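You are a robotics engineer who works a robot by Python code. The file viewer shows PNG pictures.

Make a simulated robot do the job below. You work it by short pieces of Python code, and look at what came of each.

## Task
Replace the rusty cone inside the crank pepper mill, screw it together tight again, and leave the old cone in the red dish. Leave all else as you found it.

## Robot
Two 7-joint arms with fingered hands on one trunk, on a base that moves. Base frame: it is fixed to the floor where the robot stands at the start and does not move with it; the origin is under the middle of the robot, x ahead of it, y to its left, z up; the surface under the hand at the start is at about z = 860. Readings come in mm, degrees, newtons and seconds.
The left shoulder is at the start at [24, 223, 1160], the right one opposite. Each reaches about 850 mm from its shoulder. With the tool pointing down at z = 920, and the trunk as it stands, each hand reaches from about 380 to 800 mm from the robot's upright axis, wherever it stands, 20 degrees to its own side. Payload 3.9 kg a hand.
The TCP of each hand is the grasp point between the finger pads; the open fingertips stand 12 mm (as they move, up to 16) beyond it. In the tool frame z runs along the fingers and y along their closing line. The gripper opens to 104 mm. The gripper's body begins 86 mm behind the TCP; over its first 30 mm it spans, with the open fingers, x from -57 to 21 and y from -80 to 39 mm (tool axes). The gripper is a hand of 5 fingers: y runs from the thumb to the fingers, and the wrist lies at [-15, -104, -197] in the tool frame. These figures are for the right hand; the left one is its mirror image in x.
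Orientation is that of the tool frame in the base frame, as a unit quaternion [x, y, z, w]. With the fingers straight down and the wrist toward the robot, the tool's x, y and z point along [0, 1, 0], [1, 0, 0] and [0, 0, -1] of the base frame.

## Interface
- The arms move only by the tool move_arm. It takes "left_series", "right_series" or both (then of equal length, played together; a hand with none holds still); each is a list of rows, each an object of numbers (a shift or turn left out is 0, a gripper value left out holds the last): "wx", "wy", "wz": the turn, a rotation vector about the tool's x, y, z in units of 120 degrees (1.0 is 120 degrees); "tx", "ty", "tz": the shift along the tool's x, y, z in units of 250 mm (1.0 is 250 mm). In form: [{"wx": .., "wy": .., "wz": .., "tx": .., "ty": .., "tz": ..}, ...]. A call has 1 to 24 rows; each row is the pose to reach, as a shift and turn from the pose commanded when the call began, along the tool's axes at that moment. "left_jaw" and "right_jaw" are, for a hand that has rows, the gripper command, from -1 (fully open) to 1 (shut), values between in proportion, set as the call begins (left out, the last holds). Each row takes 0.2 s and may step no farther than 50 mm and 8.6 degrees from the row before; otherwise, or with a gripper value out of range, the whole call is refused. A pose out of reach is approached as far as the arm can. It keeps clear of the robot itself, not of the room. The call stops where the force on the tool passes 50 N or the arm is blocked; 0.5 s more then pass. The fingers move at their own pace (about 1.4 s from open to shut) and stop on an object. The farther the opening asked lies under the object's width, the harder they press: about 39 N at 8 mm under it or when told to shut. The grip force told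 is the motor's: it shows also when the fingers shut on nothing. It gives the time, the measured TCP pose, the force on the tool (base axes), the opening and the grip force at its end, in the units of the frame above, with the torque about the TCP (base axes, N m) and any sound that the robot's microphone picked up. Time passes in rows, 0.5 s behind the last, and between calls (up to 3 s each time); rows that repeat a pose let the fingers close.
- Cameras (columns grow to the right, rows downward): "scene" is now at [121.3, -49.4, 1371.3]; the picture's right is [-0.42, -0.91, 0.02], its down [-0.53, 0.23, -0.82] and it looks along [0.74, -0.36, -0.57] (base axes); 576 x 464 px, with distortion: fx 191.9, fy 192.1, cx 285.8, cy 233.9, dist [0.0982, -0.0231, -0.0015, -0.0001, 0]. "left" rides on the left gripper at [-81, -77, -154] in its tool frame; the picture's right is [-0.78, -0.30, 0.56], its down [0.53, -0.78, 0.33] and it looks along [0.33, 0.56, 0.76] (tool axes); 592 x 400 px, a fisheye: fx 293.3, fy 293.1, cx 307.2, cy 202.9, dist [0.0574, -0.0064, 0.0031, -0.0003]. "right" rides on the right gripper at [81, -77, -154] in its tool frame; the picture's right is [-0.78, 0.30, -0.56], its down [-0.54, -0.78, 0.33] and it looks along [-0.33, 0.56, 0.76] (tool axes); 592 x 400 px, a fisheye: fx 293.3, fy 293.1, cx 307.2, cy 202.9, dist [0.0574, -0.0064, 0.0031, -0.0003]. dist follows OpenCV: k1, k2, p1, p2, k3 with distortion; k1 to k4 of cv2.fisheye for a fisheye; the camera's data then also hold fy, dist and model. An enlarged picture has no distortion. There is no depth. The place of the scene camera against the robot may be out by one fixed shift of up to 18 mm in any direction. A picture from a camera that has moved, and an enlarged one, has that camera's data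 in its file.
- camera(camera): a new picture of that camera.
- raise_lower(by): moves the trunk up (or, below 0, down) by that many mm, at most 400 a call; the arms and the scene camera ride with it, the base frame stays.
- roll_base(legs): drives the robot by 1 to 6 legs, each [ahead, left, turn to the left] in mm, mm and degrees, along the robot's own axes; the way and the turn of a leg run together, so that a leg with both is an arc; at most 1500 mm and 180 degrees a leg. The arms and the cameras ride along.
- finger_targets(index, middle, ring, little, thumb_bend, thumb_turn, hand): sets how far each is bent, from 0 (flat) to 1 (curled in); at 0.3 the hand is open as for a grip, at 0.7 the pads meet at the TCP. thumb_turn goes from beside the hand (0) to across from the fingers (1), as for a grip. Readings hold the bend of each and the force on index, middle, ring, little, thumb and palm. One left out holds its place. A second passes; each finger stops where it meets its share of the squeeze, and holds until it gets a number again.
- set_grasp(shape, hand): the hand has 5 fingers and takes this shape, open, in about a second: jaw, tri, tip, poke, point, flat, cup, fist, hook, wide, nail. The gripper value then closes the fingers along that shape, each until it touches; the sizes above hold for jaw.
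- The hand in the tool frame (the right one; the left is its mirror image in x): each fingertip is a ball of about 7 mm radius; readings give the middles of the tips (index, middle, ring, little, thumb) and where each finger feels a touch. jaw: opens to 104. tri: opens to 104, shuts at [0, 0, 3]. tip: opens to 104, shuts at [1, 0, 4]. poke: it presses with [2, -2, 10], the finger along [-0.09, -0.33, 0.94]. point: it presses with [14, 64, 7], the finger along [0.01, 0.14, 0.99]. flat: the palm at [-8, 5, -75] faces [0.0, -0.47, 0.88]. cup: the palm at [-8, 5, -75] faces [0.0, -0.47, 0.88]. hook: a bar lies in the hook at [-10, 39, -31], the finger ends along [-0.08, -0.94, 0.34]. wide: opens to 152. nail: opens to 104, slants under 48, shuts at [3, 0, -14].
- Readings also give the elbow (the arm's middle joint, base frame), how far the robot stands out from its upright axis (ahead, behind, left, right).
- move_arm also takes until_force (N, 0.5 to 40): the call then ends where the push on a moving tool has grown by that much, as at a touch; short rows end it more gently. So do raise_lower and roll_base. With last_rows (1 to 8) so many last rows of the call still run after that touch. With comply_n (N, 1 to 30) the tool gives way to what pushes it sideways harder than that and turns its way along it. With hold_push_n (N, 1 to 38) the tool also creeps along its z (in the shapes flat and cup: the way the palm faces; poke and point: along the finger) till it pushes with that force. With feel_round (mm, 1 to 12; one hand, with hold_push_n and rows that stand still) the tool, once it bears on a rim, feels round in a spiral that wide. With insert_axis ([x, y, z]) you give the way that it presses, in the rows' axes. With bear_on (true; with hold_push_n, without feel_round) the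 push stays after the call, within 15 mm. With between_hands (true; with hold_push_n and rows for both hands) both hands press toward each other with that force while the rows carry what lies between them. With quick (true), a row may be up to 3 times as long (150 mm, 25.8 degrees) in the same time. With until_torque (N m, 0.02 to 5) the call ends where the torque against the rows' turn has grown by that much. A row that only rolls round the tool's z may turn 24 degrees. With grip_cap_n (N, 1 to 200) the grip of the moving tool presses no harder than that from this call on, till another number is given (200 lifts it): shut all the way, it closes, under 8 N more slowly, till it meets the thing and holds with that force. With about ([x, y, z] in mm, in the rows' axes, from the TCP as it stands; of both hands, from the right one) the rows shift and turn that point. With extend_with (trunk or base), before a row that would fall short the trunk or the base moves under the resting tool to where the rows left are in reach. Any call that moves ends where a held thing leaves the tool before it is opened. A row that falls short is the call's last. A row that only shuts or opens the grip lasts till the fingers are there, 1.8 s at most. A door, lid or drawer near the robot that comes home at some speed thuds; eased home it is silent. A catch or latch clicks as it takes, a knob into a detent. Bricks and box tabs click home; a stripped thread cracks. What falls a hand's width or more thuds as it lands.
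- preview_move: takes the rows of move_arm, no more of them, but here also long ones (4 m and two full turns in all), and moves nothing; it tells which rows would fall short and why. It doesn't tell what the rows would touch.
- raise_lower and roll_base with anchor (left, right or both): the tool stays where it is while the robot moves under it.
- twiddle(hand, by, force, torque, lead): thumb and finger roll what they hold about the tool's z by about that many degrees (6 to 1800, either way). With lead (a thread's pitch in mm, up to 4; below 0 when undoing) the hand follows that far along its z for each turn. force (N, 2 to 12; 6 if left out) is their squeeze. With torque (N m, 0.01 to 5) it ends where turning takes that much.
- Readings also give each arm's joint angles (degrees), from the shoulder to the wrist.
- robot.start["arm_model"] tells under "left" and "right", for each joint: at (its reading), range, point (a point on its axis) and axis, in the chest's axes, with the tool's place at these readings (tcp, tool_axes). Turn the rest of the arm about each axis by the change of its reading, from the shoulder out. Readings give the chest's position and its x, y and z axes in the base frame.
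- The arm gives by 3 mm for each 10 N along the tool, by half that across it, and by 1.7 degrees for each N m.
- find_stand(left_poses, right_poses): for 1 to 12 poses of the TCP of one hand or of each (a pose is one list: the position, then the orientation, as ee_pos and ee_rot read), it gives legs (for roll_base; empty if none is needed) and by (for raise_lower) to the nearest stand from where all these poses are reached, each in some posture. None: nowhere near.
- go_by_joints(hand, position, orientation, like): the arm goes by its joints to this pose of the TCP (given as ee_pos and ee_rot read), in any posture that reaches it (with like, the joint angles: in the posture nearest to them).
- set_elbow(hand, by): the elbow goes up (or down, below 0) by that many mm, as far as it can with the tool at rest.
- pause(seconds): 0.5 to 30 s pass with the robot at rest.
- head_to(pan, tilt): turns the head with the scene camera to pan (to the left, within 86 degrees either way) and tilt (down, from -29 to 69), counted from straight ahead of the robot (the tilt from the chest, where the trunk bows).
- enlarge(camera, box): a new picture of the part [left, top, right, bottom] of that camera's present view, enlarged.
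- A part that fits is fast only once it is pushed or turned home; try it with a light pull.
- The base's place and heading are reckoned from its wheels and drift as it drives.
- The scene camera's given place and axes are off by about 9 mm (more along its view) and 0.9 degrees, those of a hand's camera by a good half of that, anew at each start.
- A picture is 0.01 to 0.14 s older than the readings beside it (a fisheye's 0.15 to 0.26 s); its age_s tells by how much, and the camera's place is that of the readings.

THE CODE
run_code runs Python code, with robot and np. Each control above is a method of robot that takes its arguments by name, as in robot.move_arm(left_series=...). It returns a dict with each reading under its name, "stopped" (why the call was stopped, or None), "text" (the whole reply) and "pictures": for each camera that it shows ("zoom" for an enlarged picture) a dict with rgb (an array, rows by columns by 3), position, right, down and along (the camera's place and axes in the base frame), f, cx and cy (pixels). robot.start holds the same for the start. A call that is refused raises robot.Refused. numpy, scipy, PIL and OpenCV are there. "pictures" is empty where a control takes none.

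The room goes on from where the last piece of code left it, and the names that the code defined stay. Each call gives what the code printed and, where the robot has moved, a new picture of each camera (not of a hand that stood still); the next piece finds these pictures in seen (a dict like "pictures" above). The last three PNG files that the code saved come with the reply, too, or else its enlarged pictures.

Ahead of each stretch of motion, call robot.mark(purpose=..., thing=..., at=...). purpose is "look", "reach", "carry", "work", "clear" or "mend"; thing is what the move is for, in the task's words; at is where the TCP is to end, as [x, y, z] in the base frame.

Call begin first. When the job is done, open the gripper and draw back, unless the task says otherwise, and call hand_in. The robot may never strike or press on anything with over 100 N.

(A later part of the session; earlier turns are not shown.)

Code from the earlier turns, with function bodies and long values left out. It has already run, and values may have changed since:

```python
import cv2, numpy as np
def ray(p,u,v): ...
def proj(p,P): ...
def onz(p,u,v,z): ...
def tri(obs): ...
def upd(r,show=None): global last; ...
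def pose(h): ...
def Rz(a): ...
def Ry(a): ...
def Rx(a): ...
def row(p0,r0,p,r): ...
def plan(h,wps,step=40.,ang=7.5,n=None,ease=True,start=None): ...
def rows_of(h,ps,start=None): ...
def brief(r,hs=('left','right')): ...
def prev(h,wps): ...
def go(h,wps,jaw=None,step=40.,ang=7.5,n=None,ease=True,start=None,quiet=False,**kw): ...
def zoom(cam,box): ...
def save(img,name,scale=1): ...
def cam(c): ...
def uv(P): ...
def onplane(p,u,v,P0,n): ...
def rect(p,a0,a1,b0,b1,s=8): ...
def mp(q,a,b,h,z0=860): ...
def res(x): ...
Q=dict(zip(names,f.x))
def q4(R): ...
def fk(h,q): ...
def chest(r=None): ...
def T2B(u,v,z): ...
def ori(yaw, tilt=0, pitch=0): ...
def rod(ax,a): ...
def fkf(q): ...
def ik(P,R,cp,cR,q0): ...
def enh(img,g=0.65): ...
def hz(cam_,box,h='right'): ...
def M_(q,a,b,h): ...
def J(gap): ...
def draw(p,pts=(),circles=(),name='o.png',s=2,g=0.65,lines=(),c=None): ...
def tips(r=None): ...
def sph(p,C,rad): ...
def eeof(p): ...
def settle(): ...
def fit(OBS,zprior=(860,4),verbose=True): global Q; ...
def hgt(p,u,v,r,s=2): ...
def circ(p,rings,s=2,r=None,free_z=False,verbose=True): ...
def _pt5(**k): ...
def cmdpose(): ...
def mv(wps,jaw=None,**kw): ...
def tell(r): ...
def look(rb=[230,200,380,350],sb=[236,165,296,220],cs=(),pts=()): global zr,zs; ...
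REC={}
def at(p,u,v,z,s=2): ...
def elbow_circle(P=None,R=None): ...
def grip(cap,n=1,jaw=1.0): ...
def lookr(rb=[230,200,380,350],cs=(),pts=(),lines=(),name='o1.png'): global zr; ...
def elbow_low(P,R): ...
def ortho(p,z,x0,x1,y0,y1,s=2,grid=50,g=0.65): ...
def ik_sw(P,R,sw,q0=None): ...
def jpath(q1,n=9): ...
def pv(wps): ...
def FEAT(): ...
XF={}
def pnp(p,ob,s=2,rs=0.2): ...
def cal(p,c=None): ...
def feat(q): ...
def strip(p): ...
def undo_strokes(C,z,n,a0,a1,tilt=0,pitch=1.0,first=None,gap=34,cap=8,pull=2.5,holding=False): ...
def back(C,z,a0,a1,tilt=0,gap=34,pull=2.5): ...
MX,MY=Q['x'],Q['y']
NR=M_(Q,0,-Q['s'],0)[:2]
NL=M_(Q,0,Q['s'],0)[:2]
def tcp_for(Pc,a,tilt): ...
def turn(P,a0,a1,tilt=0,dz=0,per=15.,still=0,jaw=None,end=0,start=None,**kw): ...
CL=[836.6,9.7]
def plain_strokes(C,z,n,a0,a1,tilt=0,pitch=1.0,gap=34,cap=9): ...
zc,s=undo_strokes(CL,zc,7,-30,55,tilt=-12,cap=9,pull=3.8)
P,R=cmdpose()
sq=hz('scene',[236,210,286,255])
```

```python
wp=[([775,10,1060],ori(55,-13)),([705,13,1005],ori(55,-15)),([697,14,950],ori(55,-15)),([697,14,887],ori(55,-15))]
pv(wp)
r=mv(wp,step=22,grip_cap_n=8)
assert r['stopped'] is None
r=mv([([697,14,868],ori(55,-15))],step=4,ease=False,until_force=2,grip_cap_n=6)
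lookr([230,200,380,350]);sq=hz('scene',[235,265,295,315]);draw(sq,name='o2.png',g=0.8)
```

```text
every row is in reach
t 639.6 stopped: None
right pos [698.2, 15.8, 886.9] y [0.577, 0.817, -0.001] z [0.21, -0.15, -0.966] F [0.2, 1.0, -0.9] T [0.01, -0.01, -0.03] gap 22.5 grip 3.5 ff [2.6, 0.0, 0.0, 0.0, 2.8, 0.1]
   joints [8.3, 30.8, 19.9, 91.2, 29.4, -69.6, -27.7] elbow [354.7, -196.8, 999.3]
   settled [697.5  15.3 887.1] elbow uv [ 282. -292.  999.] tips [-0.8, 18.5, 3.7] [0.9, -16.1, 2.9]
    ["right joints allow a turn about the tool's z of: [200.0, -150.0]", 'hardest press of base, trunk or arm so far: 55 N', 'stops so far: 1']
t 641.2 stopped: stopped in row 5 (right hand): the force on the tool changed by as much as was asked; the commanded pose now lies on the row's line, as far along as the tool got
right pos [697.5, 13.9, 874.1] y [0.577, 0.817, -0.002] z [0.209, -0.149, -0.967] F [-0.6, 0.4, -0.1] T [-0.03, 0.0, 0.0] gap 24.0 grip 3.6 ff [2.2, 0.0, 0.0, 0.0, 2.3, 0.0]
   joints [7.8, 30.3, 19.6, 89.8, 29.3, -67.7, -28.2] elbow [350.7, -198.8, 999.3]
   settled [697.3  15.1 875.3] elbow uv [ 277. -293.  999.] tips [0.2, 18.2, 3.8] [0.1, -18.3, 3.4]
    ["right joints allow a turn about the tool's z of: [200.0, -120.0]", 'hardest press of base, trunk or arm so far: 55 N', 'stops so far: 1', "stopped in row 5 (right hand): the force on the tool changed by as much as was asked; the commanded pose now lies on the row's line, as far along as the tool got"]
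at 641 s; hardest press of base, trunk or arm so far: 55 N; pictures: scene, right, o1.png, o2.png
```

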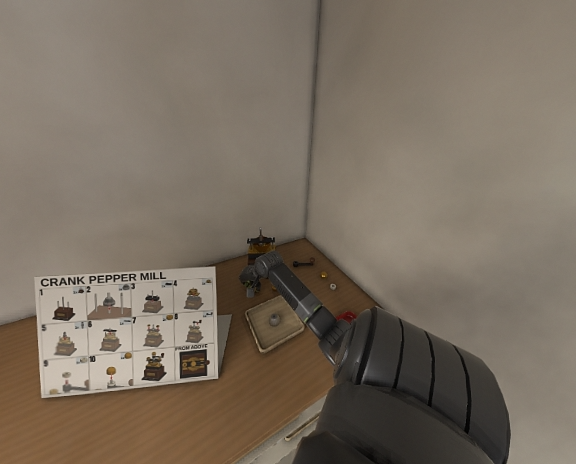

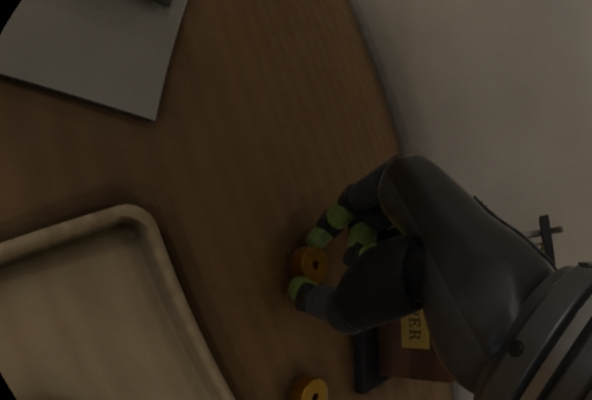

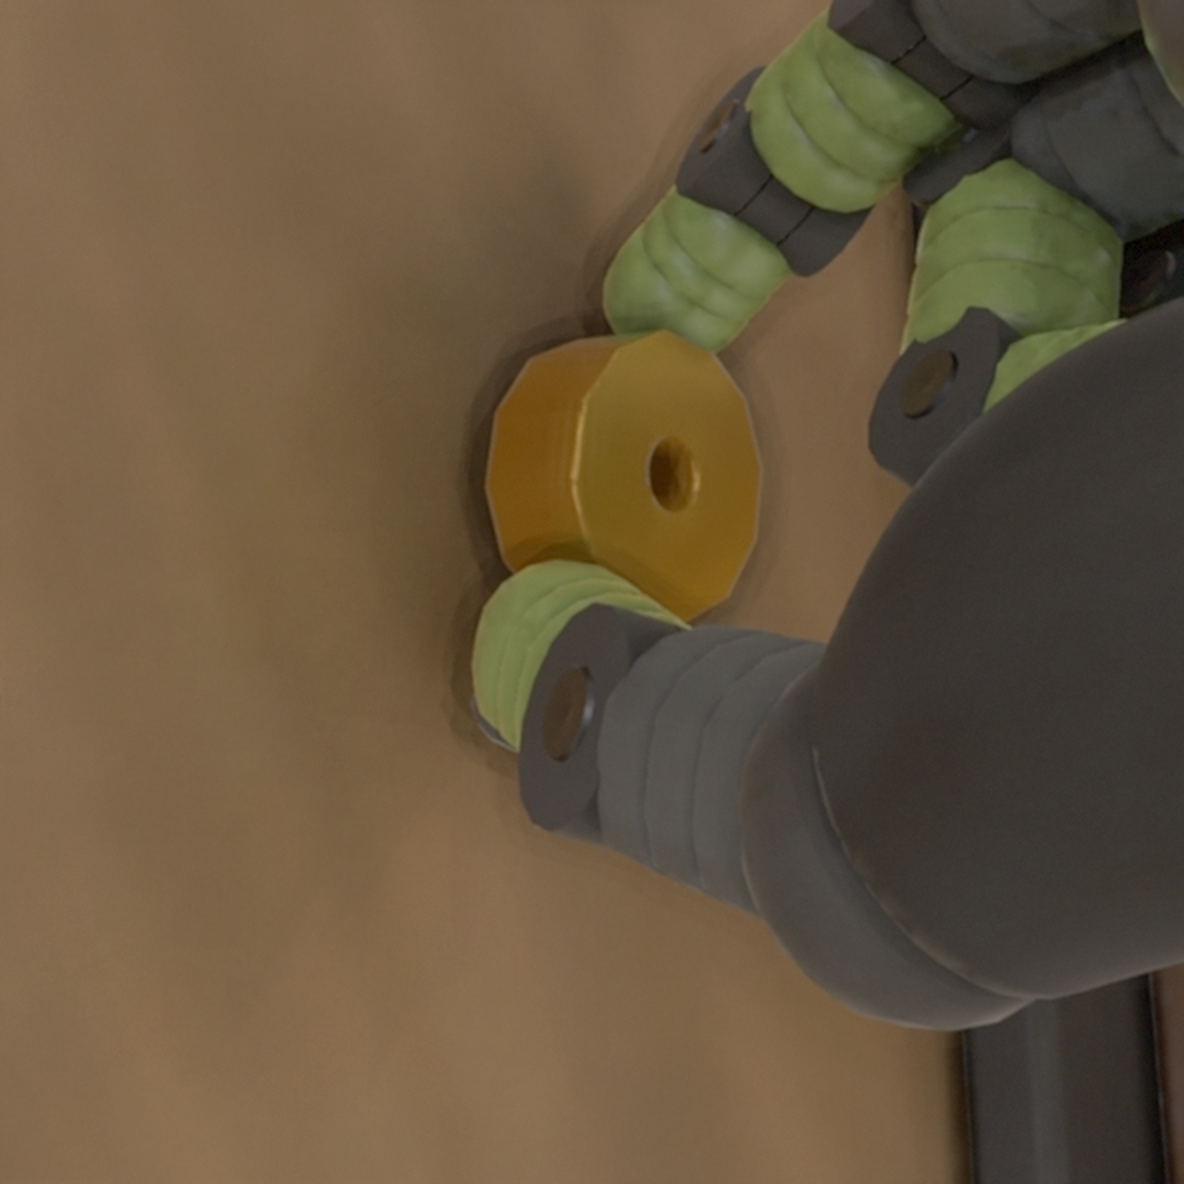

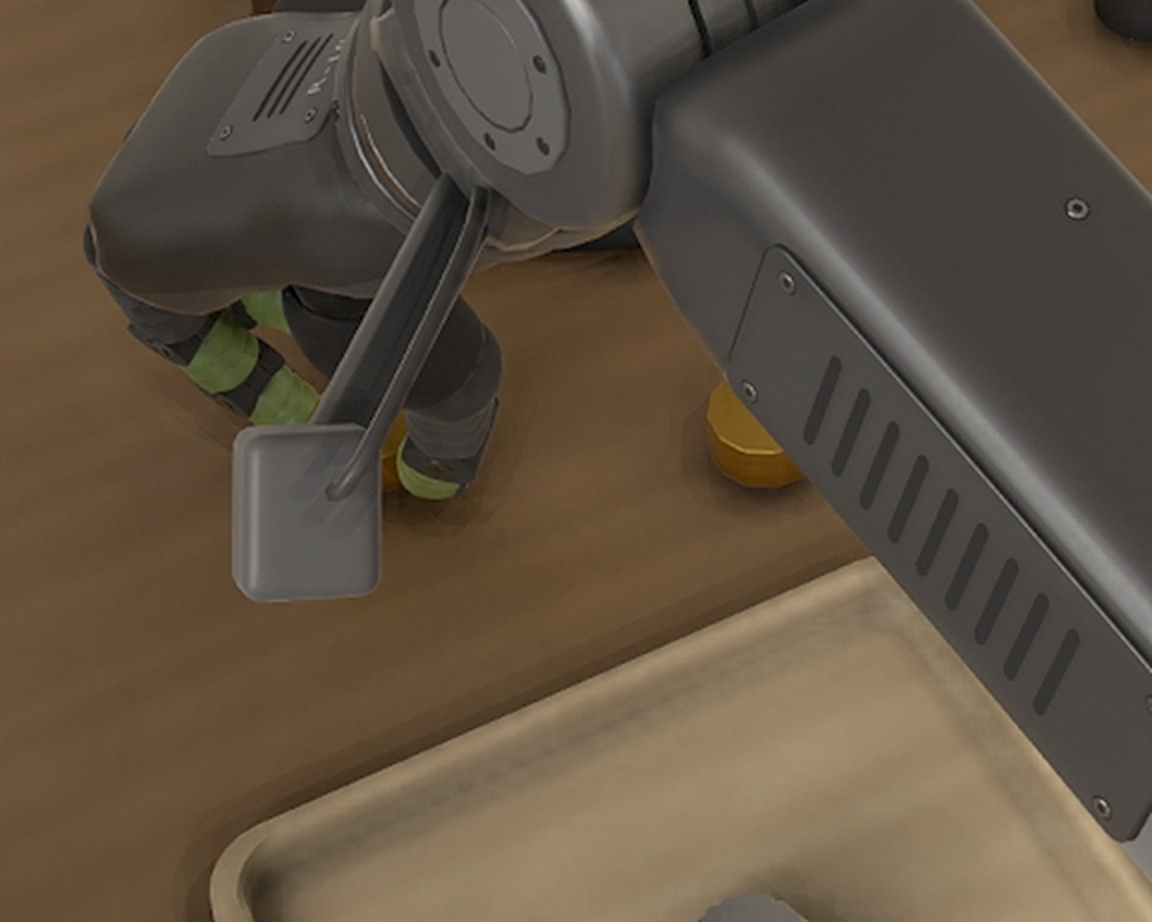

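```python
REC['nutL_tab']=dict(cmd=cmdpose(),z=zr)
robot.mark(purpose='clear',thing='left thumb nut of the pepper mill',at=[697,14,910])
P,R=cmdpose()
r=mv([(P+[0,0,0.3],R),(P+[0,0,0.6],R)],jaw=J(36),n=2,ease=False,quiet=True)
REC['nutL_open']=dict(cmd=cmdpose(),z=hz('right',[230,200,380,350]))
YAW=Q['yaw']
robot.mark(purpose='reach',thing='bridge of the pepper mill',at=[MX,MY,1020.5])
r=mv([(P+[0,0,35],R),([715,-25,1020],ori(30,-6)),([770,-38,1115],ori(5)),([MX,MY,1122],ori(YAW))],step=34)
r=upd(robot.set_grasp(shape='tri',hand='right'));settle()
r=mv([([MX,MY,1044],ori(YAW))],jaw=J(38),step=14)
lookr([190,170,410,390]);sq=hz('scene',[236,205,296,260]);draw(sq,name='o2.png',g=0.8)
```

```text
settled [697.   14.6 875.8] elbow uv [ 277. -290. 1001.] tips [-0.2, 24.9, 4.5] [-1.6, -25.4, 1.5]
    ["right joints allow a turn about the tool's z of: [200.0, -130.0]", 'hardest press of base, trunk or arm so far: 55 N', 'stops so far: 1']
t 645.8 stopped: None
right pos [831.5, -37.5, 1121.3] y [0.993, -0.12, -0.004] z [-0.004, 0.002, -1.0] F [-0.4, -0.3, -0.8] T [-0.02, 0.02, 0.0] gap 36.8 grip 0.0 ff [0.1, 0.0, 0.0, 0.2, 0.0, 0.0]
   joints [53.7, 42.1, 10.8, 66.9, 2.4, -94.5, 20.3] elbow [488.9, -117.6, 1145.3]
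   settled [ 830.2  -37.4 1121.9] elbow uv [ 433. -255. 1145.] tips [-0.2, 24.9, 4.5] [-1.6, -25.4, 1.5]
    ["right joints allow a turn about the tool's z of: [60.0, -70.0]", 'hardest press of base, trunk or arm so far: 55 N', 'stops so far: 1']
t 648.6 stopped: None
right pos [829.9, -38.3, 1043.4] y [0.993, -0.119, -0.003] z [-0.003, 0.0, -1.0] F [-0.5, 0.7, 0.0] T [0.0, 0.02, 0.01] gap 37.6 grip 0.0 ff [0.0, 0.0, 0.0, 0.0, 0.0, 0.0]
   joints [43.4, 39.7, 14.6, 67.5, 3.0, -86.7, 22.8] elbow [469.5, -127.6, 1107.1]
   settled [ 831.2  -37.2 1043.7] elbow uv [ 412. -259. 1107.] tips [8.5, 26.0, 4.6] [0.0, -26.6, 3.9]
    ["right joints allow a turn about the tool's z of: [60.0, -80.0]", 'hardest press of base, trunk or arm so far: 55 N', 'stops so far: 1']
at 649 s; hardest press of base, trunk or arm so far: 55 N; pictures: scene, right, o1.png, o2.png
```

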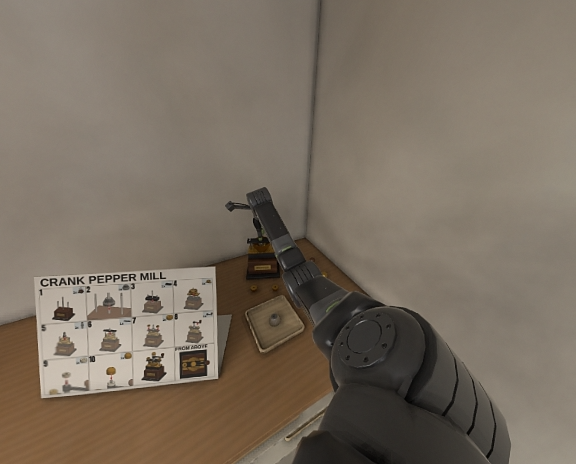

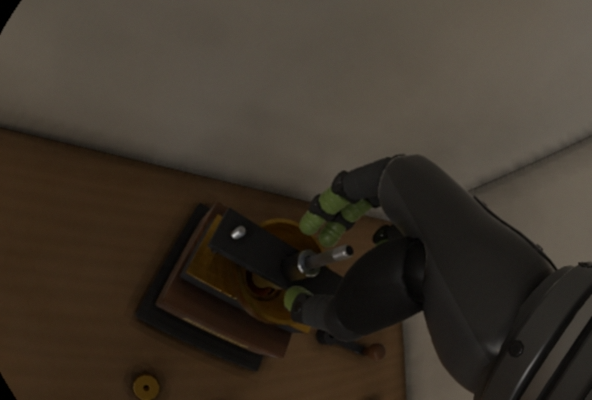

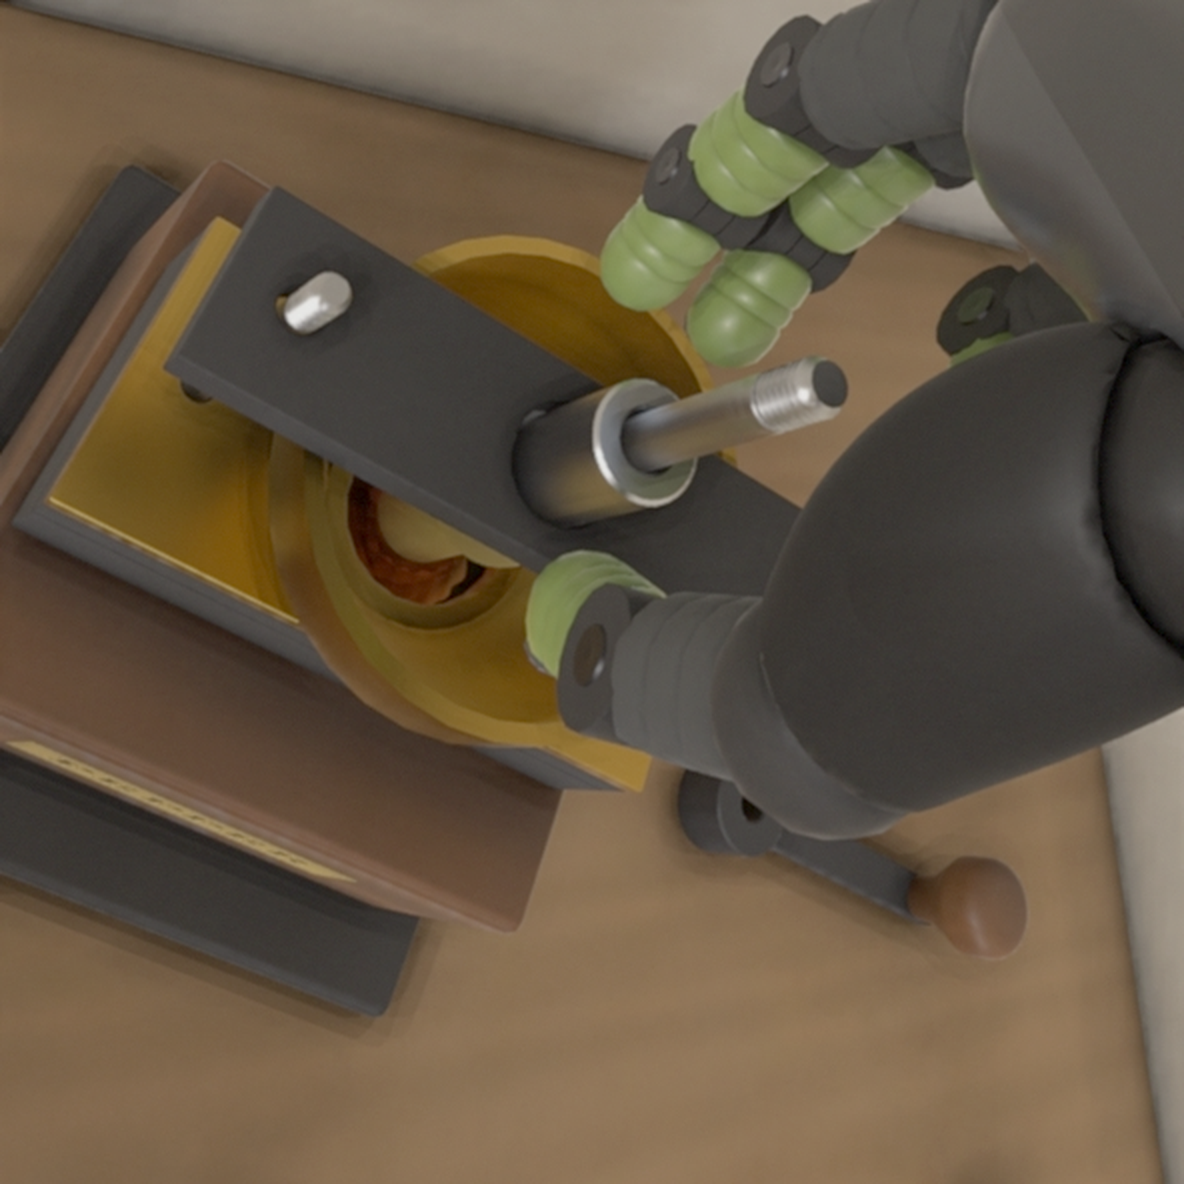

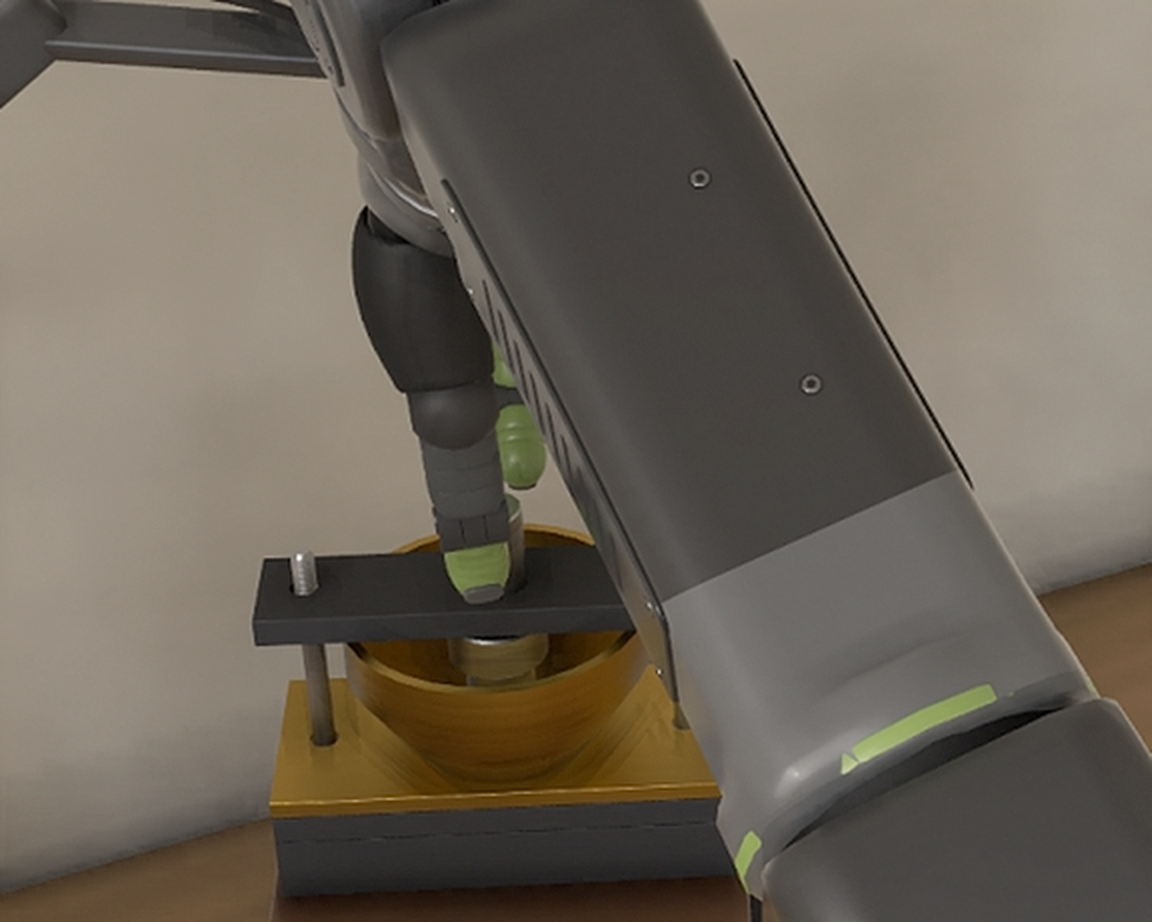

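```python
P,R=pnp(zr,dict(rod=(830,383),h1FL=(49,499),h1FR=(641,792),h1BL=(218,217),g1BL=(276,185),g1FL=(181,353),g0FL=(164,367),b1FR=(515,934),b1BL=(219,160),p1FR=(381,1017),p1BL=(130,165),l1R=(356,881),l0L=(6,744)))
for z in (1029,1030.5,1032): print(z,at(zr,337,290,z),NL)
C=cmdpose()[0];print(C)
r=mv([([MX+0.2,MY-0.2,1020.7],ori(YAW))],step=7,until_force=4)
```

```text
visual TCP [ 831.1  -38.2 1043.5] shift [-0.  -1.  -0.2] rot [0.02, -0.03, 0.08] res [-0.1 -1.7 -0.3 -0.4 -0.7 -0.  -0.3 -0.4  1.1  0.8 -0.5  1.9  0.4  0.9  0.7  0.7  1.  -1.3  0.4  0.1  0.1 -0.2  0.9  0.3 -1.1 -1.3]
1029 [ 838.3    8.4 1029. ] [837.    9.7]
1030.5 [ 837.7    8.8 1030.5] [837.    9.7]
1032 [ 837.     9.2 1032. ] [837.    9.7]
[ 830.8  -38.1 1044.4]
t 650.3 stopped: None
right pos [829.7, -37.8, 1020.9] y [0.993, -0.119, -0.003] z [-0.003, 0.0, -1.0] F [0.5, -0.6, -1.4] T [0.0, -0.01, -0.02] gap 38.9 grip 0.0 ff [0.0, 0.0, 0.1, 0.0, 0.1, 0.1]
   joints [41.0, 38.9, 15.4, 66.6, 3.0, -83.8, 23.5] elbow [460.8, -129.9, 1099.1]
   settled [ 831.6  -38.3 1020.7] elbow uv [ 403. -259. 1099.] tips [8.5, 26.0, 4.6] [-0.6, -26.7, 3.1]
    ["right joints allow a turn about the tool's z of: [60.0, -70.0]", 'hardest press of base, trunk or arm so far: 55 N', 'stops so far: 1']
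at 650 s; hardest press of base, trunk or arm so far: 55 N; pictures: scene, right
```

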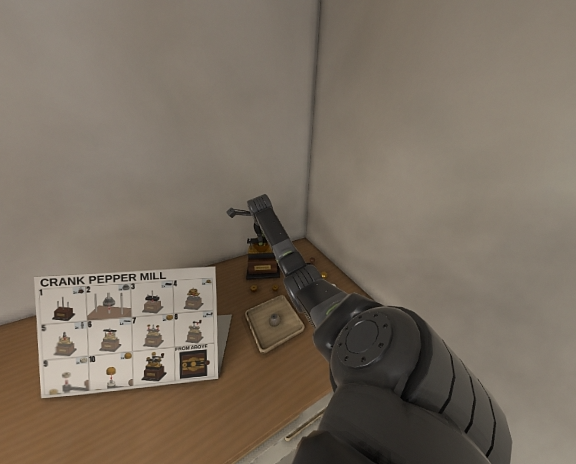

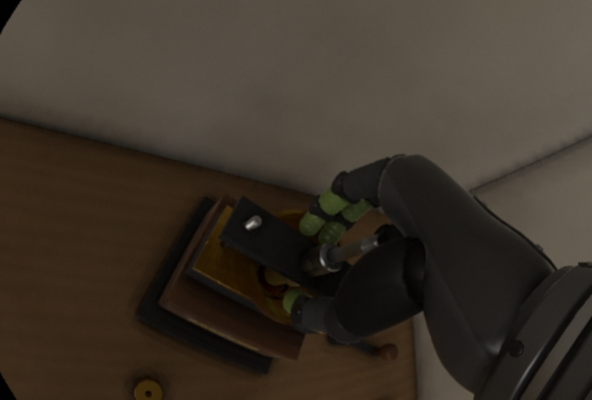

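```python
STUD=1032.3;XF['sL']=np.r_[NL,STUD];XF['sR']=np.r_[NR,STUD]
r=grip(10)
REC['bridge_on']=dict(cmd=cmdpose(),z=lookr([190,170,410,390],name='o0.png'))
robot.mark(purpose='carry',thing='bridge of the pepper mill',at=[692,-30,885])
P,R=cmdpose()
r=mv([(P+[0,0,40],R)],step=6,until_force=6,grip_cap_n=10)
lookr([190,170,410,390]);sq=hz('scene',[236,205,296,260]);draw(sq,name='o2.png',g=0.8)
```

```text
t 651.4 stopped: None
right pos [830.1, -38.0, 1020.9] y [0.993, -0.119, -0.003] z [-0.003, 0.0, -1.0] F [0.5, -0.5, -0.2] T [-0.02, 0.03, 0.02] gap 27.5 grip 10.2 ff [4.2, 3.4, 0.0, 0.0, 7.1, 0.0]
   joints [41.0, 38.9, 15.4, 66.6, 3.0, -83.8, 23.5] elbow [460.8, -129.9, 1099.1]
   settled [ 832.   -38.6 1020.6] tips [9.3, 21.1, 3.9] [-0.7, -21.7, 2.6]
    ["right joints allow a turn about the tool's z of: [60.0, -70.0]", 'hardest press of base, trunk or arm so far: 55 N', 'stops so far: 1']
    touch [[8.7, 14.9, 3.8], [-8.9, 14.9, 3.7], None, None, [-0.5, -14.7, 3.9]] tips [[9.3, 21.1, 3.9], [-9.4, 20.2, 4.2], [-25.0, -7.3, -57.7], [-35.8, -8.3, -63.6], [-0.7, -21.7, 2.6]]
t 653.5 stopped: None
right pos [831.5, -37.0, 1060.8] y [0.993, -0.119, -0.001] z [-0.001, 0.001, -1.0] F [1.3, 0.2, -1.2] T [0.01, 0.0, -0.03] gap 25.8 grip 10.1 ff [4.7, 3.6, 0.0, 0.1, 8.3, 0.0]
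   joints [45.3, 40.2, 14.1, 67.9, 2.9, -88.6, 22.3] elbow [474.4, -124.5, 1115.6]
   settled [ 831.1  -37.4 1060.8] elbow uv [ 417. -258. 1116.] tips [8.9, 19.3, 4.1] [-0.7, -21.7, 2.6]
    ["right joints allow a turn about the tool's z of: [60.0, -80.0]", 'hardest press of base, trunk or arm so far: 55 N', 'stops so far: 1']
at 654 s; hardest press of base, trunk or arm so far: 55 N; pictures: scene, right, o0.png, o1.png, o2.png
```

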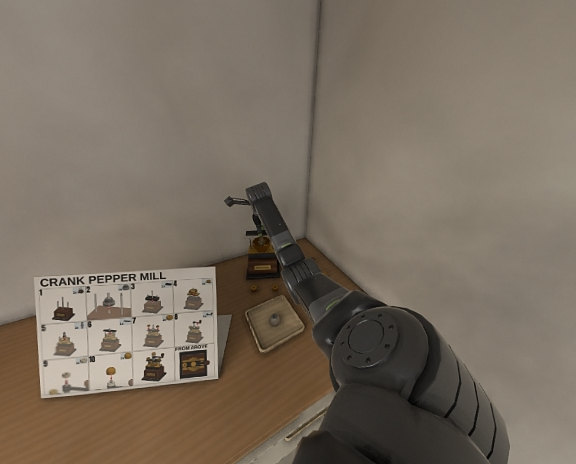

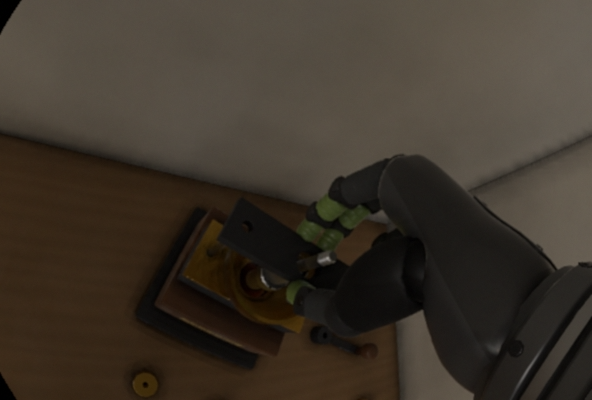

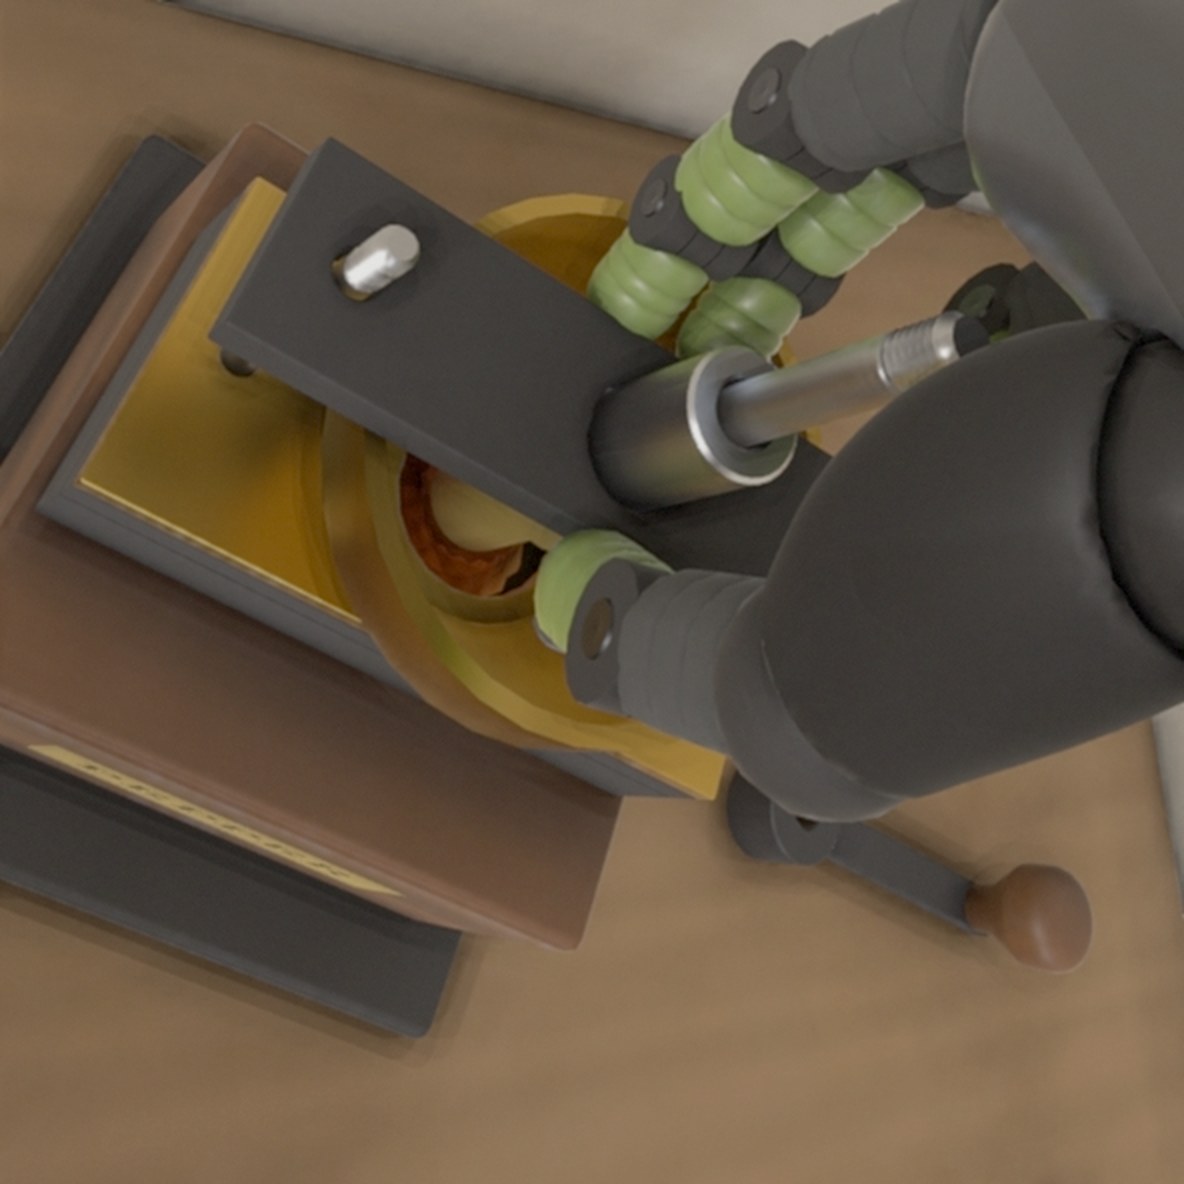

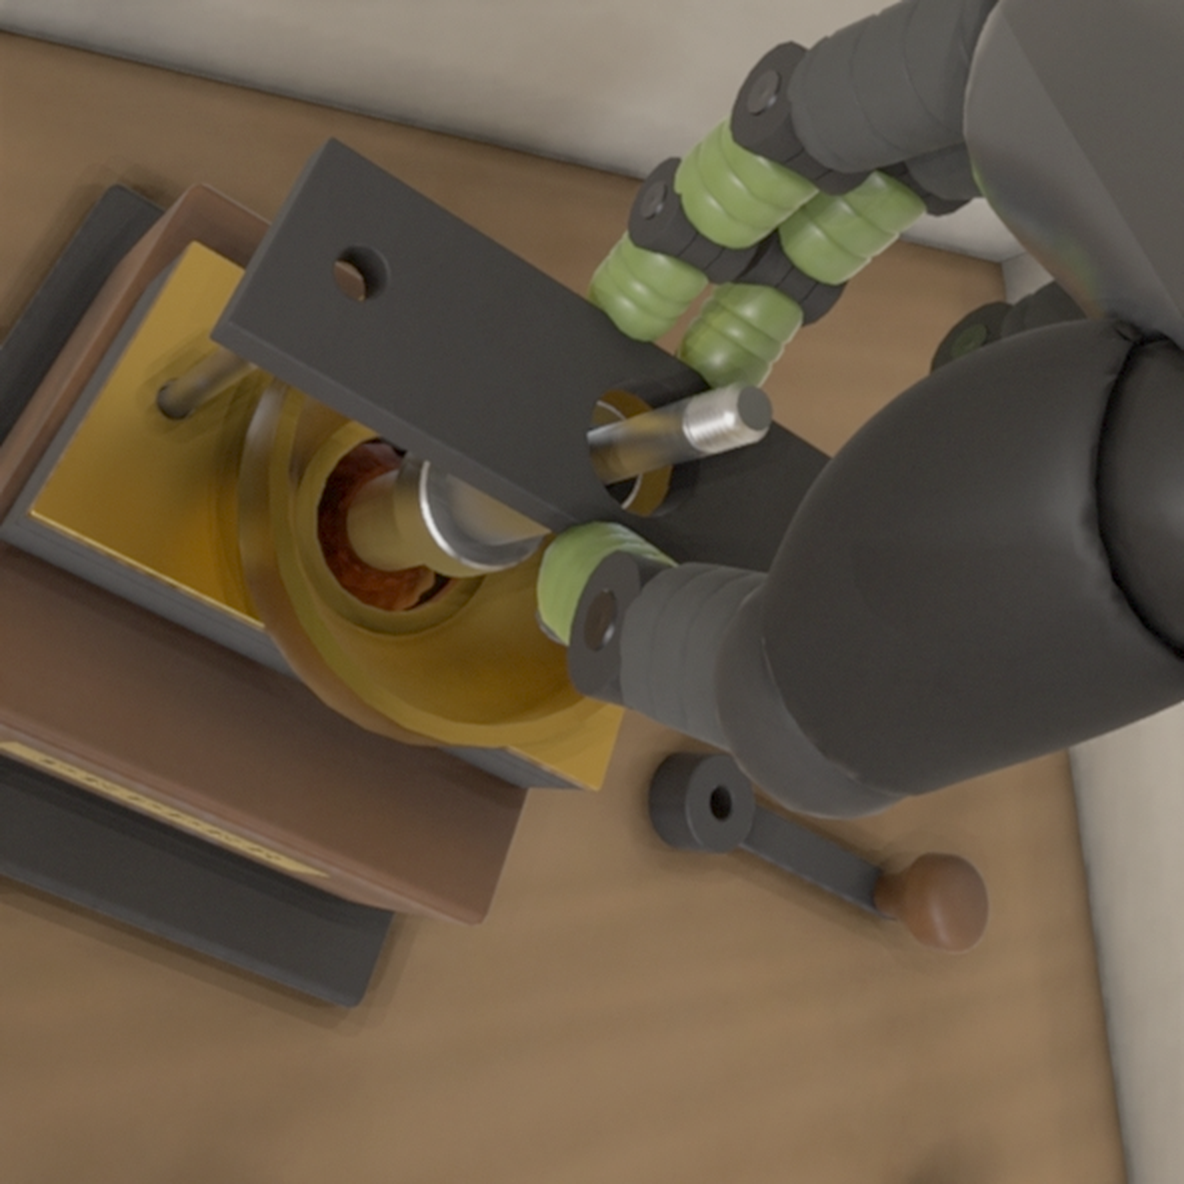

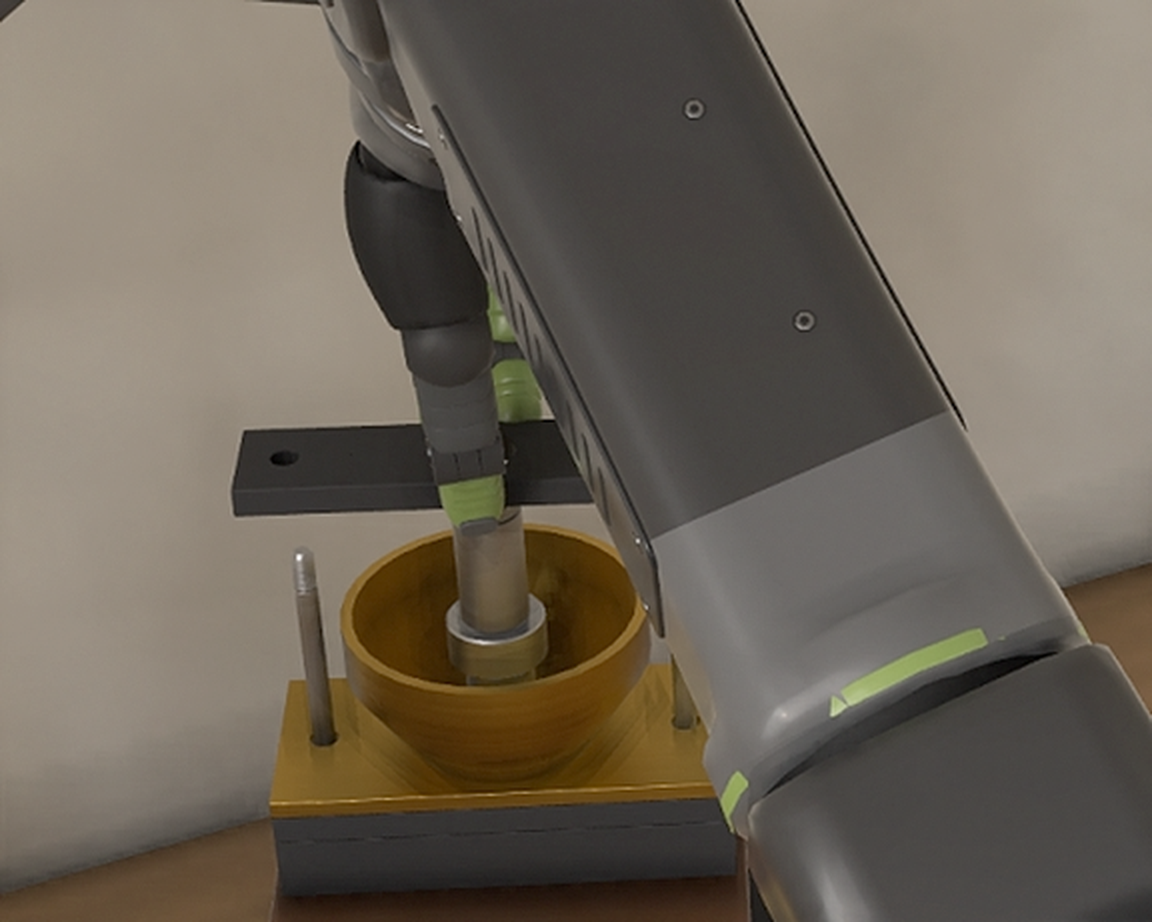

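```python
REC['bridge_hover']=dict(cmd=cmdpose(),z=zr)
P,R=cmdpose()
wp=[(P+[0,0,46],R),([790,-36,1110],R),([710,-31,1060],R),([692.3,-29.5,990],R),([692.3,-29.5,897],R)]
pv(wp)
r=mv(wp,step=26,grip_cap_n=10)
assert r['stopped'] is None
r=mv([([692.3,-29.5,878],R)],step=4,ease=False,until_force=2.5,grip_cap_n=8)
lookr([190,170,410,390]);sq=hz('scene',[235,265,295,315]);draw(sq,name='o2.png',g=0.8)
```

```text
every row is in reach
t 656.9 stopped: None
right pos [691.4, -30.2, 897.2] y [0.993, -0.119, -0.003] z [-0.003, 0.0, -1.0] F [-0.8, 0.9, -1.3] T [0.01, 0.0, 0.02] gap 25.8 grip 10.0 ff [4.7, 3.6, 0.1, 0.0, 8.2, 0.1]
   joints [10.3, 23.7, 23.2, 96.7, -2.0, -84.0, 32.5] elbow [338.5, -163.4, 986.5]
   settled [692.8 -30.  896.5] elbow uv [ 276. -255.  986.] tips [8.9, 19.3, 4.1] [-0.7, -21.7, 2.6]
    ["right joints allow a turn about the tool's z of: [130.0, -150.0]", 'hardest press of base, trunk or arm so far: 55 N', 'stops so far: 1']
t 658.5 stopped: stopped in row 5 (right hand): the force on the tool changed by as much as was asked; the commanded pose now lies on the row's line, as far along as the tool got
right pos [691.9, -29.7, 884.2] y [0.993, -0.119, -0.001] z [-0.001, 0.001, -1.0] F [0.8, 0.2, -0.3] T [-0.01, 0.0, 0.04] gap 24.8 grip 7.7 ff [3.8, 3.6, 0.0, 0.0, 7.2, 0.0]
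   joints [9.7, 23.1, 23.2, 95.5, -2.3, -82.1, 32.8] elbow [333.7, -165.3, 981.2]
   settled [692.2 -29.9 885.4] elbow uv [ 271. -256.  981.] tips [8.9, 19.3, 4.1] [0.3, -22.4, 2.3]
    ["right joints allow a turn about the tool's z of: [130.0, -150.0]", 'hardest press of base, trunk or arm so far: 55 N', 'stops so far: 1', "stopped in row 5 (right hand): the force on the tool changed by as much as was asked; the commanded pose now lies on the row's line, as far along as the tool got"]
at 658 s; hardest press of base, trunk or arm so far: 55 N; pictures: scene, right, o1.png, o2.png
```

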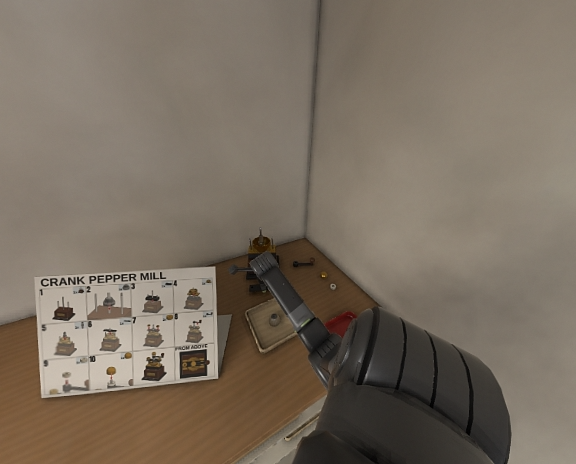

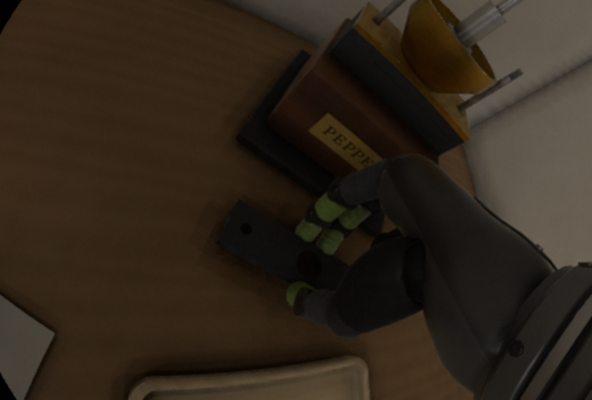

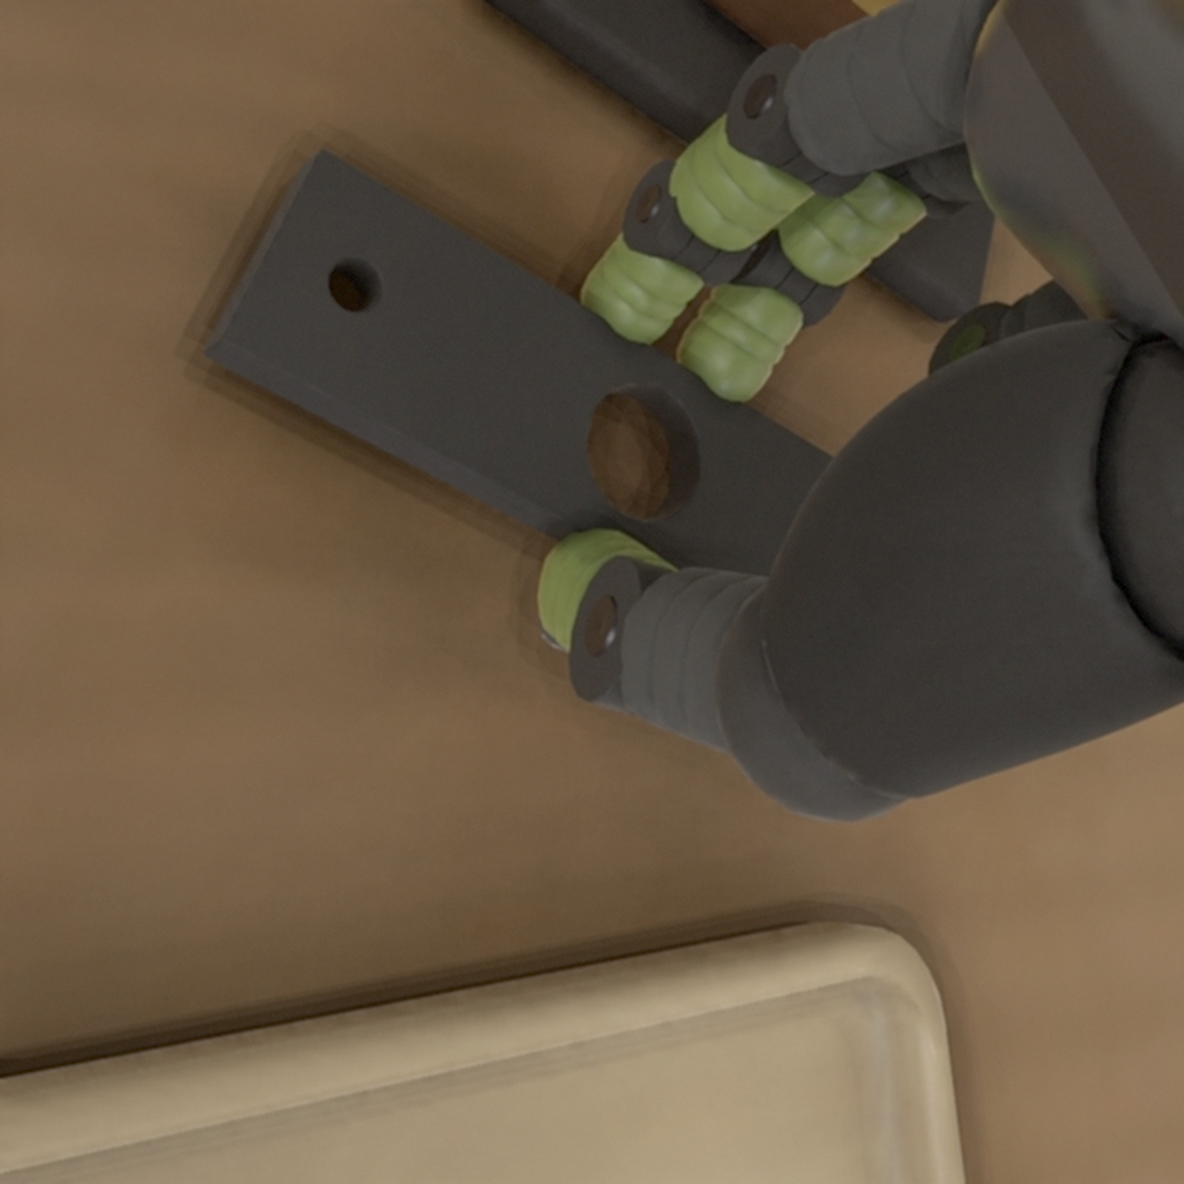

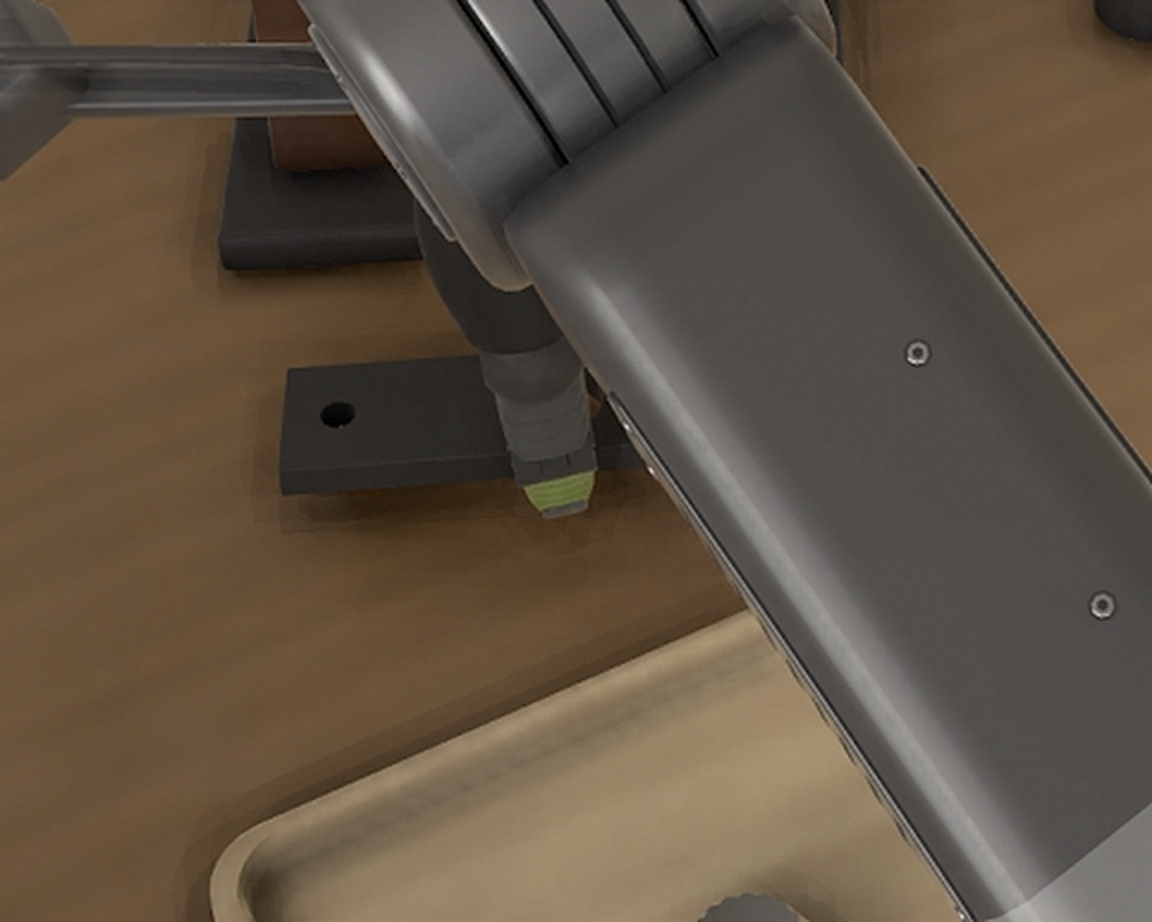

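```python
REC['bridge_tab']=dict(cmd=cmdpose(),z=zr)
robot.mark(purpose='clear',thing='bridge of the pepper mill',at=[692,-30,920])
P,R=cmdpose()
r=mv([(P+[0,0,0.3],R),(P+[0,0,0.6],R)],jaw=J(42),n=2,ease=False,quiet=True)
REC['bridge_open']=dict(cmd=cmdpose(),z=lookr([190,170,410,390],name='o0.png'))
robot.mark(purpose='reach',thing='sleeve of the pepper mill',at=[MX,MY,1036])
r=mv([(P+[0,0,35],R),([705,-34,1030],ori(0)),([770,-38,1112],ori(8)),([MX,MY,1110],ori(12)),([MX,MY,1062],ori(12))],step=34)
lookr([190,170,410,390]);sq=hz('scene',[226,205,316,315]);draw(sq,name='o2.png',g=0.8)
```

```text
settled [692.2 -29.6 885.2] elbow uv [ 271. -256.  981.] tips [9.2, 28.2, 4.1] [-0.2, -28.4, 2.8]
    ["right joints allow a turn about the tool's z of: [130.0, -150.0]", 'hardest press of base, trunk or arm so far: 55 N', 'stops so far: 1']
t 663.0 stopped: None
right pos [832.1, -39.7, 1063.0] y [0.979, 0.204, -0.001] z [-0.002, 0.004, -1.0] F [-0.2, -0.3, 0.2] T [0.0, -0.03, -0.02] gap 41.3 grip 0.1 ff [0.0, 0.0, 0.0, 0.1, 0.0, 0.0]
   joints [43.8, 43.2, 16.8, 66.9, 16.3, -85.3, 3.9] elbow [475.4, -141.6, 1118.0]
   settled [ 830.7  -36.9 1062.3] elbow uv [ 413. -274. 1118.] tips [9.2, 28.2, 4.1] [-0.2, -28.4, 2.8]
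    ["right joints allow a turn about the tool's z of: [80.0, -60.0]", 'hardest press of base, trunk or arm so far: 55 N', 'stops so far: 1']
at 663 s; hardest press of base, trunk or arm so far: 55 N; pictures: scene, right, o0.png, o1.png, o2.png
```

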